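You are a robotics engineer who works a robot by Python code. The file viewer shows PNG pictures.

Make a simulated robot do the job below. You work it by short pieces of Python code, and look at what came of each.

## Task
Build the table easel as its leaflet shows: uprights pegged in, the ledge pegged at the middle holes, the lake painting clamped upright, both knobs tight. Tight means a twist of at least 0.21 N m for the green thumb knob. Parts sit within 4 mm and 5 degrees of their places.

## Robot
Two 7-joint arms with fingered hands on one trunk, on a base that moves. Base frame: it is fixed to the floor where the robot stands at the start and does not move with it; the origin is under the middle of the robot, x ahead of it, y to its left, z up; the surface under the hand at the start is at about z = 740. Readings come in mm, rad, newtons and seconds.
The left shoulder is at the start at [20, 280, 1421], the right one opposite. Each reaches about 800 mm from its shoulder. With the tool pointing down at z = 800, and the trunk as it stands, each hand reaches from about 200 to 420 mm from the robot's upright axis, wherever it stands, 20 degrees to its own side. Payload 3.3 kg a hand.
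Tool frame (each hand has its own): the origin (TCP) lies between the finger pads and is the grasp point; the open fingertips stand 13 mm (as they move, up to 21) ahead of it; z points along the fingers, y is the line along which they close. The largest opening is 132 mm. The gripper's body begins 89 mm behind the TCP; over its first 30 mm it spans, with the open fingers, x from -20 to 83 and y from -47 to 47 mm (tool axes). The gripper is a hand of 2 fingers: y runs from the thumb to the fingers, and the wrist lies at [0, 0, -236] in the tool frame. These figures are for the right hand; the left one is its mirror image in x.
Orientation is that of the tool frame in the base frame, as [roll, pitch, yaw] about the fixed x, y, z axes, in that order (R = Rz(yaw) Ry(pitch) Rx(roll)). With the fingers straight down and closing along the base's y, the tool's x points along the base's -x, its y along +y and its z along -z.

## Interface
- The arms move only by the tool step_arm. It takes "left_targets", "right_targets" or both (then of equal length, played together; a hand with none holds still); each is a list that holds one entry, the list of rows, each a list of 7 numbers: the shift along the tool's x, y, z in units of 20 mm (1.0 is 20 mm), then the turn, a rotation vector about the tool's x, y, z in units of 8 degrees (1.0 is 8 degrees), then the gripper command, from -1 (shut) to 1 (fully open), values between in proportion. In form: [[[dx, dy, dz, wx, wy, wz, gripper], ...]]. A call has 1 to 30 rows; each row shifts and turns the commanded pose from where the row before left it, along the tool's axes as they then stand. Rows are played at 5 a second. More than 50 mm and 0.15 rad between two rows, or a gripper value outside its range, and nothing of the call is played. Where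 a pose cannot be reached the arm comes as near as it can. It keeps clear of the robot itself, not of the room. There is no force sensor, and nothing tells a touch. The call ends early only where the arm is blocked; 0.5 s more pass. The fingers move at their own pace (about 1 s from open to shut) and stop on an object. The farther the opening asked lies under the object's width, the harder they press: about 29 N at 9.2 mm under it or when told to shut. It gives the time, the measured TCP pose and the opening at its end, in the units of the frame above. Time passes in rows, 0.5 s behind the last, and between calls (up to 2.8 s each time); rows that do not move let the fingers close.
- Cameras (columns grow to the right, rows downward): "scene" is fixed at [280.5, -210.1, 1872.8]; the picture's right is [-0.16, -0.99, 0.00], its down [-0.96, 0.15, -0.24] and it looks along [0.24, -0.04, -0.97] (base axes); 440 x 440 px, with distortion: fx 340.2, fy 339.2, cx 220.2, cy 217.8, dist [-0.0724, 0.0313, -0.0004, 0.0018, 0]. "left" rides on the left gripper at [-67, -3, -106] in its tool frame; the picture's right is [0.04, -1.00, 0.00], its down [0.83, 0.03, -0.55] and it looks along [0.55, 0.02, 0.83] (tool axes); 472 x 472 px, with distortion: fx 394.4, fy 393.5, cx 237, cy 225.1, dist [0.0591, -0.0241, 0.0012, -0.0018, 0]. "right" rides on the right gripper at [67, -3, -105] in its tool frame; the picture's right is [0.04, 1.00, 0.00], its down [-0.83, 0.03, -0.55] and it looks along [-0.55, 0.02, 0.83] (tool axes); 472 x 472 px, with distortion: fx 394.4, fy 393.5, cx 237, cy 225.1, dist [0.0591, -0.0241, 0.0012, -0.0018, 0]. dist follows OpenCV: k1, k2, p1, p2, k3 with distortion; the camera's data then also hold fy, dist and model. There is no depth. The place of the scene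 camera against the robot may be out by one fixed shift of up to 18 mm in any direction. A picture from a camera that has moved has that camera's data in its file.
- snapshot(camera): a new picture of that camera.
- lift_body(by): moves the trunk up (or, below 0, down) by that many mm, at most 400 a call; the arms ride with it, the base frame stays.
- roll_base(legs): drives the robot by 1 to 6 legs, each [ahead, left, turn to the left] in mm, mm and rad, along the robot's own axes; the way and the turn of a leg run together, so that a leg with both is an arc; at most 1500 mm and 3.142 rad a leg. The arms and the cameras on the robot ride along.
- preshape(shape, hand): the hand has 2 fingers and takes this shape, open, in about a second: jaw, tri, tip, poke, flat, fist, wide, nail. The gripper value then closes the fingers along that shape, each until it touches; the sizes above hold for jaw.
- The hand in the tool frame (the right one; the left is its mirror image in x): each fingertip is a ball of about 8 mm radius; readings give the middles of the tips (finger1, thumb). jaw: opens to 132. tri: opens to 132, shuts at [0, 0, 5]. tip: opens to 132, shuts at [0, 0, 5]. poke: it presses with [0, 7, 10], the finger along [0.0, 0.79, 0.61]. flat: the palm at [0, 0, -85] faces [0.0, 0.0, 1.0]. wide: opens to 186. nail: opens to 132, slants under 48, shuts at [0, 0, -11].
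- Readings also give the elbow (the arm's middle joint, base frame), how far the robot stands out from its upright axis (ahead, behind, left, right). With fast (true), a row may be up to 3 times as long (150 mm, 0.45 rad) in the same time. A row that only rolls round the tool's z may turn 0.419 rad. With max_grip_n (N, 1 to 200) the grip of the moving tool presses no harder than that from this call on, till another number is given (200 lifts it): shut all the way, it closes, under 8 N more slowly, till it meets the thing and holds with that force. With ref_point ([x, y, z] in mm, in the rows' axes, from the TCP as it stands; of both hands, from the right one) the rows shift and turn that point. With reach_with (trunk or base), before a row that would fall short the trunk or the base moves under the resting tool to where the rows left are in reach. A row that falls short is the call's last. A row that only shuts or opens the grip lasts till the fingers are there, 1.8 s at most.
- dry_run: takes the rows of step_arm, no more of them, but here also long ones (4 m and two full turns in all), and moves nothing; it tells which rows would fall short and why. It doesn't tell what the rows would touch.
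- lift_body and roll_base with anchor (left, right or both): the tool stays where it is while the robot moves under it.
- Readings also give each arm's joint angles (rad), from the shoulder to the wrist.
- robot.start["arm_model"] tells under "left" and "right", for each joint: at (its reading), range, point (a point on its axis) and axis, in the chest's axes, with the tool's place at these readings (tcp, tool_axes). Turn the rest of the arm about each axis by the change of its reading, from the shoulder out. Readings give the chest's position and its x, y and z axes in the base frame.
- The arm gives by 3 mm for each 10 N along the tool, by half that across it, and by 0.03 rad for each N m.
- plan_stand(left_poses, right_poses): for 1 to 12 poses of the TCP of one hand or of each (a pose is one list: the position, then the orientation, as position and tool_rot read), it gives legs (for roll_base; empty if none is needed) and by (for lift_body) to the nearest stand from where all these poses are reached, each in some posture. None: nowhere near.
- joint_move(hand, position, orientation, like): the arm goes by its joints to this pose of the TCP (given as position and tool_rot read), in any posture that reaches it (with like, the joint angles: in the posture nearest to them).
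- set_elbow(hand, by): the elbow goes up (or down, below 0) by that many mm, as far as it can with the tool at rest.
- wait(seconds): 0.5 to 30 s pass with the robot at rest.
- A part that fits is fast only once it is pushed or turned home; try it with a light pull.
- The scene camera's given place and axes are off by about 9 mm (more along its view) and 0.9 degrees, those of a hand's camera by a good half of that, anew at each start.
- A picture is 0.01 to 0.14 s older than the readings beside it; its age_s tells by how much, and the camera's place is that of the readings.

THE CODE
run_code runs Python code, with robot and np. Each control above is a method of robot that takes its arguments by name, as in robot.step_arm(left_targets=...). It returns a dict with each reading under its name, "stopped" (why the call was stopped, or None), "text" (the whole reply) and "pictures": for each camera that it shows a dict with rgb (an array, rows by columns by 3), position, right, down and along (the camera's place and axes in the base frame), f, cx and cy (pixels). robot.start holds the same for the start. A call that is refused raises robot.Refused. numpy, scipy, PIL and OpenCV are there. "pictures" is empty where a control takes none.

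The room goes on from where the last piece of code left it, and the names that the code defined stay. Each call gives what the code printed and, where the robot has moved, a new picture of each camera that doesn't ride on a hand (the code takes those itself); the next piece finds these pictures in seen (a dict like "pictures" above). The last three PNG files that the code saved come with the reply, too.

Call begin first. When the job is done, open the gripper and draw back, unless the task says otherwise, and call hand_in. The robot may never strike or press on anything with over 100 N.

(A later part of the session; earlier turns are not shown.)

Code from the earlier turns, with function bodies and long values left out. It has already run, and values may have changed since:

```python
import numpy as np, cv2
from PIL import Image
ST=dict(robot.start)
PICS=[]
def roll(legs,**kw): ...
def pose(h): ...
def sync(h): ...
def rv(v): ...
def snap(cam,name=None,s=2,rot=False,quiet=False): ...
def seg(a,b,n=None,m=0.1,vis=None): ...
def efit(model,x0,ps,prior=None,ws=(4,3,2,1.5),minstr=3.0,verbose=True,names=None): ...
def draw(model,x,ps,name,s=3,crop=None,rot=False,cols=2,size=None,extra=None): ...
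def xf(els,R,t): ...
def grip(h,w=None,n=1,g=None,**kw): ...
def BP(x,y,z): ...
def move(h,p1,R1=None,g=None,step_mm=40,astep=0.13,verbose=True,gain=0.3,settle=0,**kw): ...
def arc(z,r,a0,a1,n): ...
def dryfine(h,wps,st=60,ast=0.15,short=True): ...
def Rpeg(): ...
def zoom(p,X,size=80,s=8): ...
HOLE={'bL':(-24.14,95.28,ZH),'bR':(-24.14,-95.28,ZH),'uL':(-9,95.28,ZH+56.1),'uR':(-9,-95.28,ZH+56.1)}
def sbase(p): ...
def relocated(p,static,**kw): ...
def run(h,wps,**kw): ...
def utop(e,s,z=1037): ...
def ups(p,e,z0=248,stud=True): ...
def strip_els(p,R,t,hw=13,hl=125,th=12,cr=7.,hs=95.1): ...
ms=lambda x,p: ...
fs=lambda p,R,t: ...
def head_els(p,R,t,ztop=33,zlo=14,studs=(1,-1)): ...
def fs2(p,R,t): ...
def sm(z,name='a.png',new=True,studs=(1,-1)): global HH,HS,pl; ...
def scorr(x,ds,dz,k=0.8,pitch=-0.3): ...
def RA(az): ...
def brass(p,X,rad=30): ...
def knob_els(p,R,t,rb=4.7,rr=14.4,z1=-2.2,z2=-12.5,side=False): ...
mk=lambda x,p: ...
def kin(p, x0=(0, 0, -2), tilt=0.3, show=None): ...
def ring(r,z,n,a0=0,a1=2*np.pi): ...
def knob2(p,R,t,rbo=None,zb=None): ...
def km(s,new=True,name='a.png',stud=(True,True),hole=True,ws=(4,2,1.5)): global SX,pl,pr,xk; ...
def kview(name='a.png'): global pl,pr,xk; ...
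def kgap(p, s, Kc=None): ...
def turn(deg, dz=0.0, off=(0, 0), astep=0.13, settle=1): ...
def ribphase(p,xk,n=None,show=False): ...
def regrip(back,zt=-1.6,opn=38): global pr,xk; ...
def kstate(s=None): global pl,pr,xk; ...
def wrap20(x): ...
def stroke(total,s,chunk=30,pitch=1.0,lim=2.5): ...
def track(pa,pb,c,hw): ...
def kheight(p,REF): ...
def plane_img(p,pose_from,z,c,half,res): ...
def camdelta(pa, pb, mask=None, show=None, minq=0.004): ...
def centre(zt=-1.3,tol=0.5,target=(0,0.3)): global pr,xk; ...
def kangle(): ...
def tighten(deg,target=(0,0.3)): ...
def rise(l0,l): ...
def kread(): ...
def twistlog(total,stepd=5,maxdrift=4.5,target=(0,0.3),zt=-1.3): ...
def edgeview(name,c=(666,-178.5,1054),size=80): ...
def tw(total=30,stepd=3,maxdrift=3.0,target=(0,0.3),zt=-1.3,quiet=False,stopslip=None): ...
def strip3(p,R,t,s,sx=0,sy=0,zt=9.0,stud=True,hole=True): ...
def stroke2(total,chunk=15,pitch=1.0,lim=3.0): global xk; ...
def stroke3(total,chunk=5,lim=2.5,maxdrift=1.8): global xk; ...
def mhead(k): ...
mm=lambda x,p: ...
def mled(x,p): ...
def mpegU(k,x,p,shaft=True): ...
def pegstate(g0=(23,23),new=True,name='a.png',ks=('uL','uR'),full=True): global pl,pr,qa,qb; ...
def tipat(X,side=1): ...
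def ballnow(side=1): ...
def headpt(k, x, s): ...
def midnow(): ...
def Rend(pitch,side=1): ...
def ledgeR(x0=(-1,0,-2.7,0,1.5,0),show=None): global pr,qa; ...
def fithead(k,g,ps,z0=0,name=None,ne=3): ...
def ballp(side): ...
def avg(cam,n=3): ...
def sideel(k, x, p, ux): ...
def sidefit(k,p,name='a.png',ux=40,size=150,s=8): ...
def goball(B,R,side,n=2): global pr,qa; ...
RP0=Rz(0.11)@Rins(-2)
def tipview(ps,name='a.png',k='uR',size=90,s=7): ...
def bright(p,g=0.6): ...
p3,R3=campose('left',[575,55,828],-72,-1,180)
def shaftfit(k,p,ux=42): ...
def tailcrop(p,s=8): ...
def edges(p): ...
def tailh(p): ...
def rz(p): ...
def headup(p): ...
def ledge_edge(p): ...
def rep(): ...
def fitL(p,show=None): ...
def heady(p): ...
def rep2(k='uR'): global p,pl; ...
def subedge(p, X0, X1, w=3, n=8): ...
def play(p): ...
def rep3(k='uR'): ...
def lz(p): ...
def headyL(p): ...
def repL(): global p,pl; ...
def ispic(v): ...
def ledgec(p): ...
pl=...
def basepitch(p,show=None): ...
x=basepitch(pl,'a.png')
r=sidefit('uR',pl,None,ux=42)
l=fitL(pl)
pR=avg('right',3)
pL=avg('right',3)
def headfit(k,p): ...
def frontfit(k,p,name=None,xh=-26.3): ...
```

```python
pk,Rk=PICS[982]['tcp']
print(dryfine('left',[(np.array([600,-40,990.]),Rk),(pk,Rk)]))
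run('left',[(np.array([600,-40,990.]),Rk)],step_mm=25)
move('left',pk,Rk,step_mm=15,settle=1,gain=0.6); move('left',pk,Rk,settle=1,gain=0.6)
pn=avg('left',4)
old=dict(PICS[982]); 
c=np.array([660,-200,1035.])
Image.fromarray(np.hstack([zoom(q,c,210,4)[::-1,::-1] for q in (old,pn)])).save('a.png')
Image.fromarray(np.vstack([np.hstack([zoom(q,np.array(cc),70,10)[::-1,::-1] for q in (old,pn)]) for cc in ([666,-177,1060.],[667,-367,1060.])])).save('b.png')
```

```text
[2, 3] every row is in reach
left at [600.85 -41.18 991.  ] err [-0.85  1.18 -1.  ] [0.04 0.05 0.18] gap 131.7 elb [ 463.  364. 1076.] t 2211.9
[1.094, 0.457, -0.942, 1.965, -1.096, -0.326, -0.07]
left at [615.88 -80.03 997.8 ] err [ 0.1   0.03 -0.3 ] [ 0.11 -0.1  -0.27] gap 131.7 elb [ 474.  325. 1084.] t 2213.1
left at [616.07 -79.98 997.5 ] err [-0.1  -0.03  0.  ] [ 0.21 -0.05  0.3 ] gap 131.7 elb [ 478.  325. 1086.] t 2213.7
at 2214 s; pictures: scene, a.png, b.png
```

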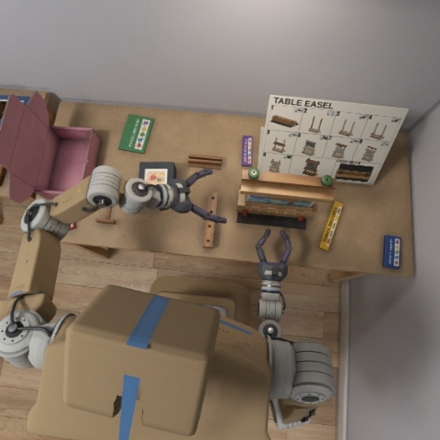

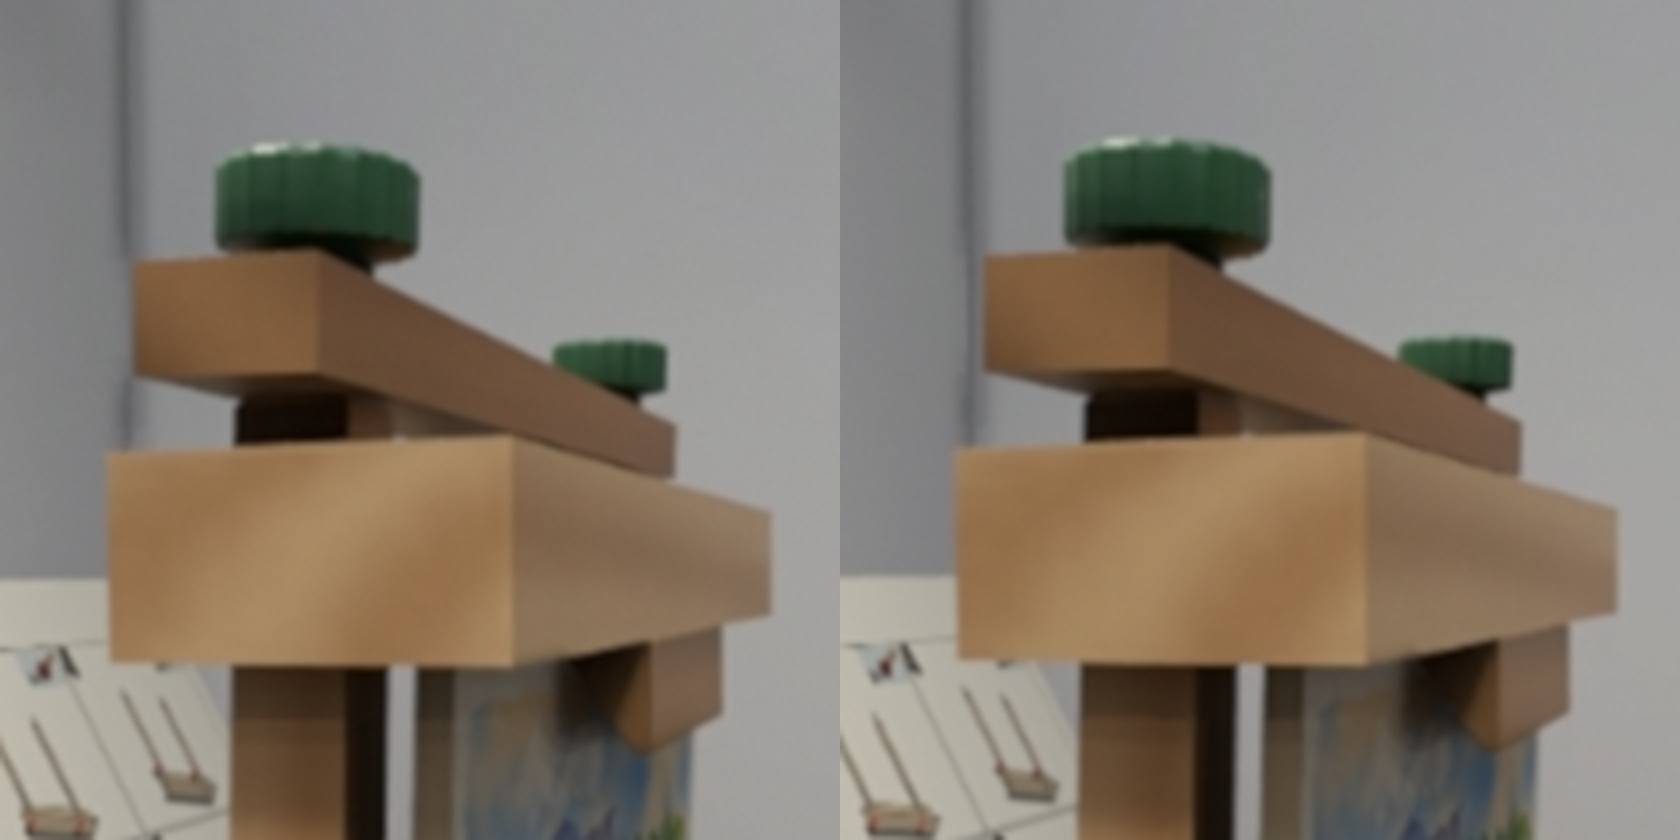

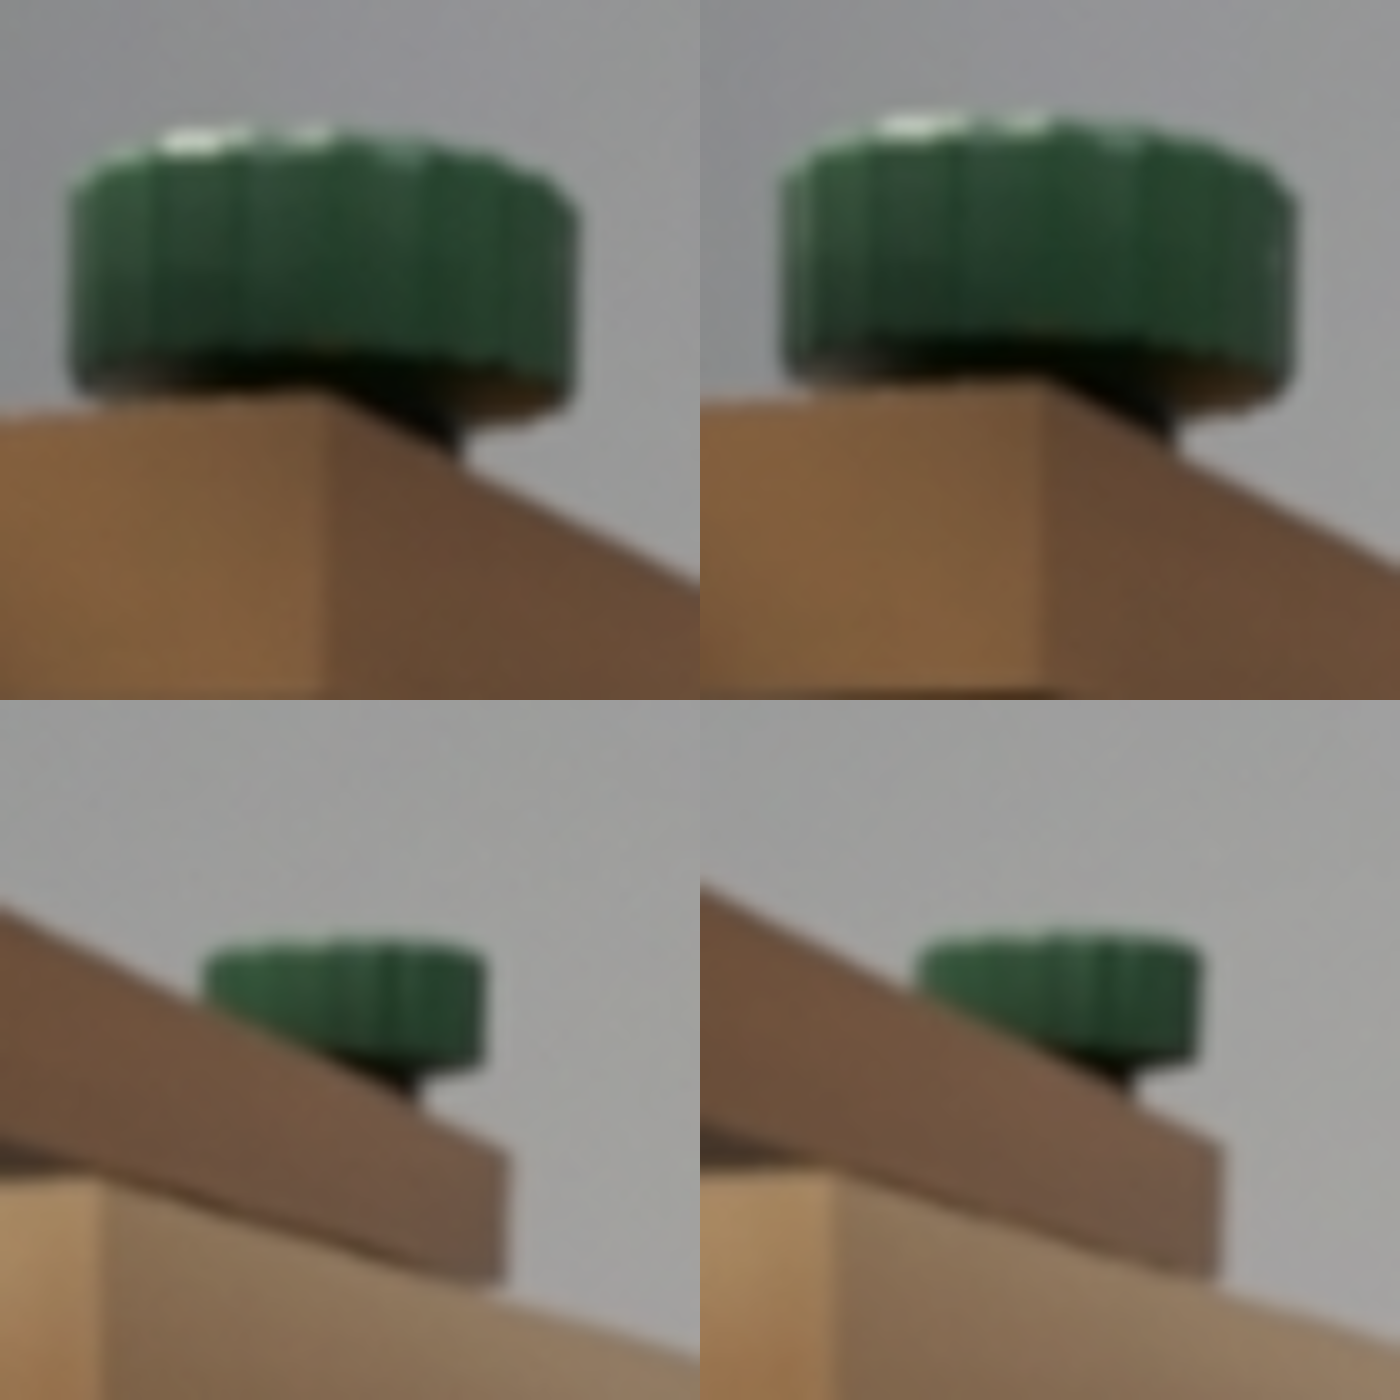

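```python
run('left',[(np.array([585,20,1000.]),Rk)],step_mm=25)
run('right',[(np.array([545,-290,880.]),RP0)],step_mm=20)
roll([[-150,0,0]]); sync('left'); sync('right')
grip('right',g=1,n=3,max_grip_n=200)
robot.wait(seconds=5)
pf=avg('right',3); ps_=snap('scene',quiet=True)
Image.fromarray(pf['rgb']).resize((1180,1180),Image.LANCZOS).save('a.png')
first=[q for q in PICS if q['cam']=='scene'][0]
Image.fromarray(np.hstack([robot.start['pictures']['scene']['rgb'],ps_['rgb']])).resize((1760,880),Image.LANCZOS).save('b.png')
print(pose('left')[0],pose('right')[0],ST['left_finger_gap'],ST['right_finger_gap'])
```

```text
left at [ 585.47   18.99 1000.2 ] err [-0.47  1.01 -0.2 ] [0.17 0.04 0.1 ] gap 131.7 elb [ 432.  416. 1088.] t 2215.2
[1.059, 0.654, -0.853, 2.122, -1.126, -0.211, -0.028]
right at [ 545.5  -290.49  879.1 ] err [-0.5   0.49  0.9 ] [ 0.08 -0.07  0.07] gap 26.5 elb [  58. -348.  948.] t 2216.2
[-0.639, 0.176, -0.248, 2.065, 0.309, 0.223, 1.611]
base T (array([ 30.64, -23.97]), np.float64(0.18957622416400888)) stands out [482.0, 296.0, 514.0, 382.0]
right gap 130.7 [[-0.6, 74.2, 5.3], [0.8, -73.5, 3.6]] pos [ 390.1 -290.7  878.7]
[ 429.36   19.53 1000.9 ] [ 390.1 -290.7  878.7] 131.7 130.7
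at 2225 s; pictures: scene, a.png, b.png
```

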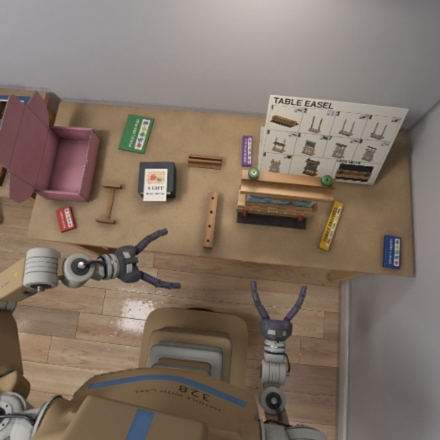

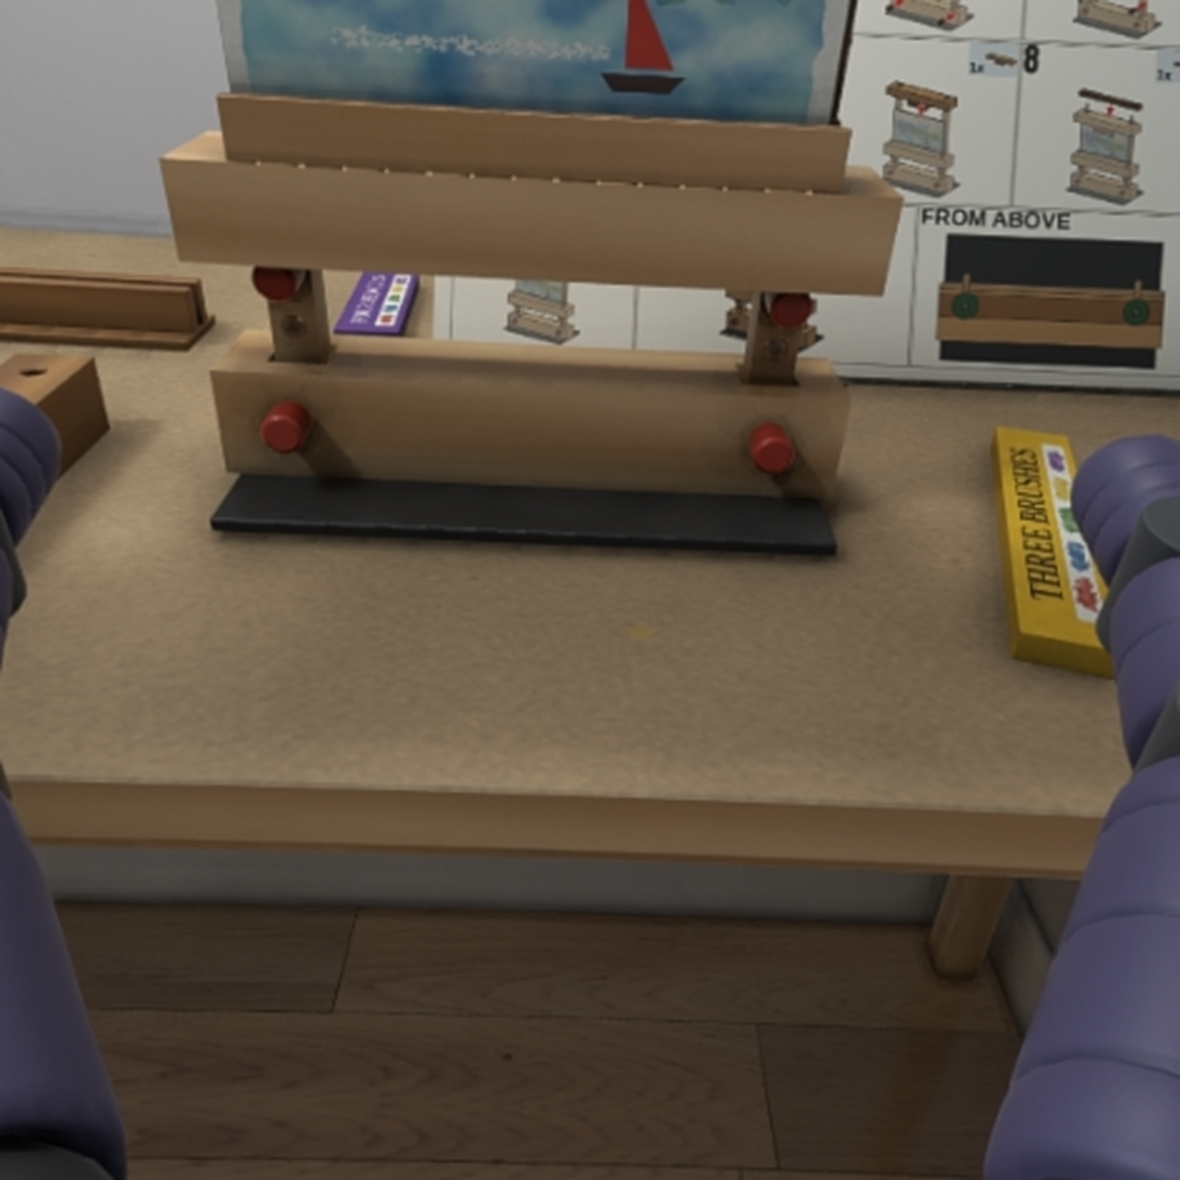

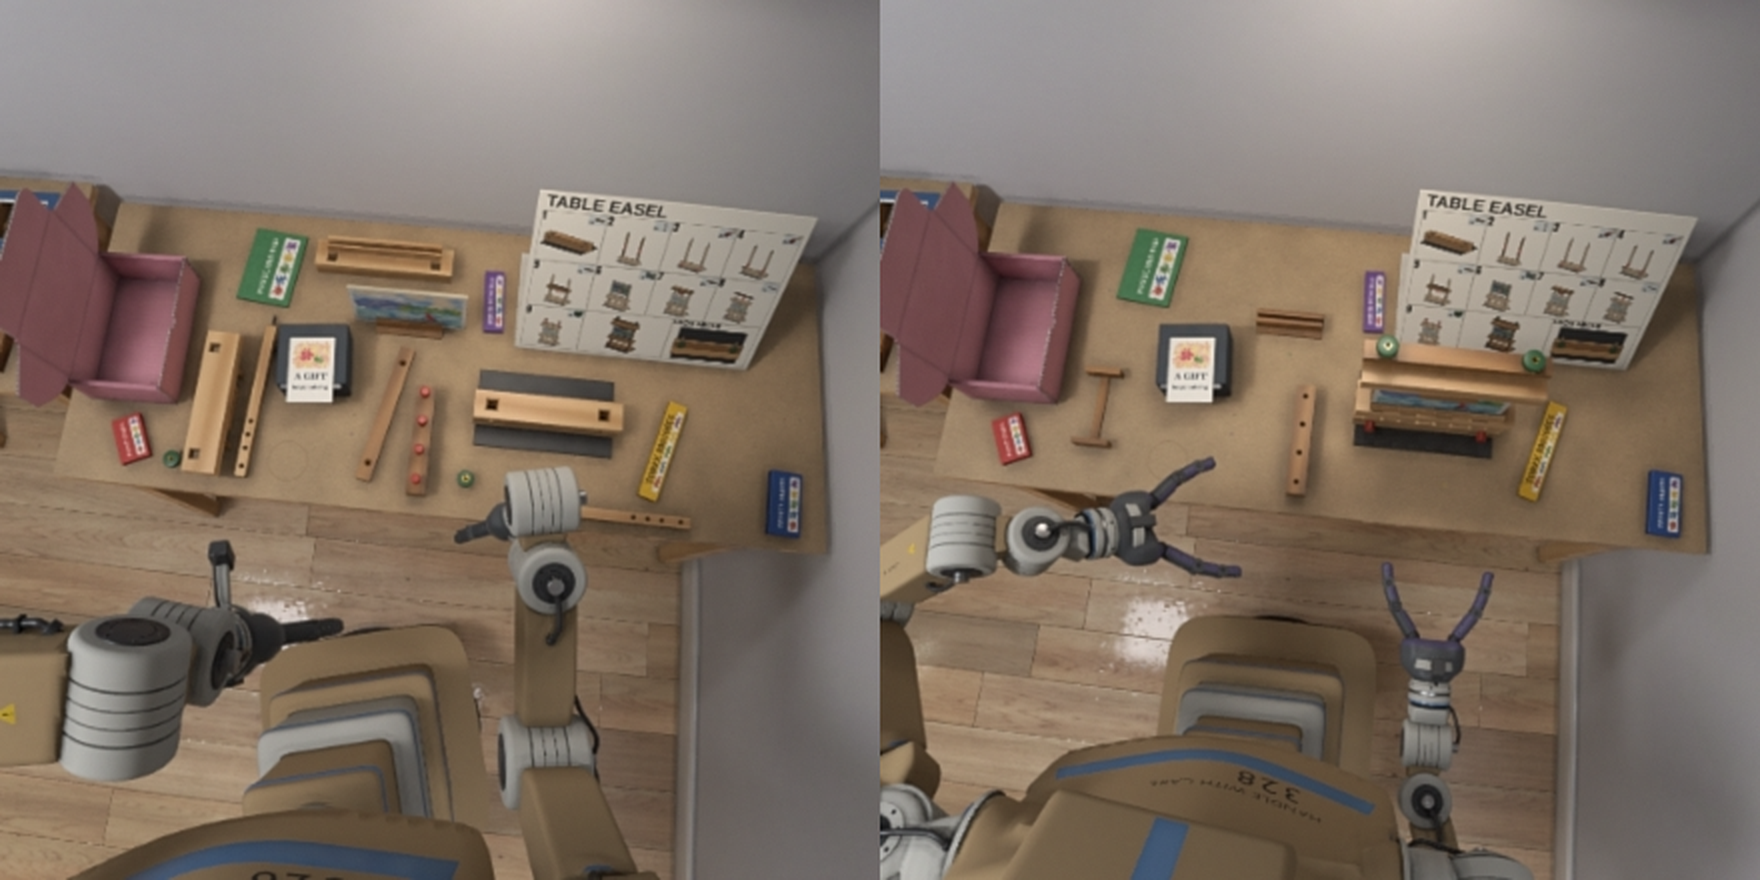

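Request:
hand_in()

```text
Handed in.
```

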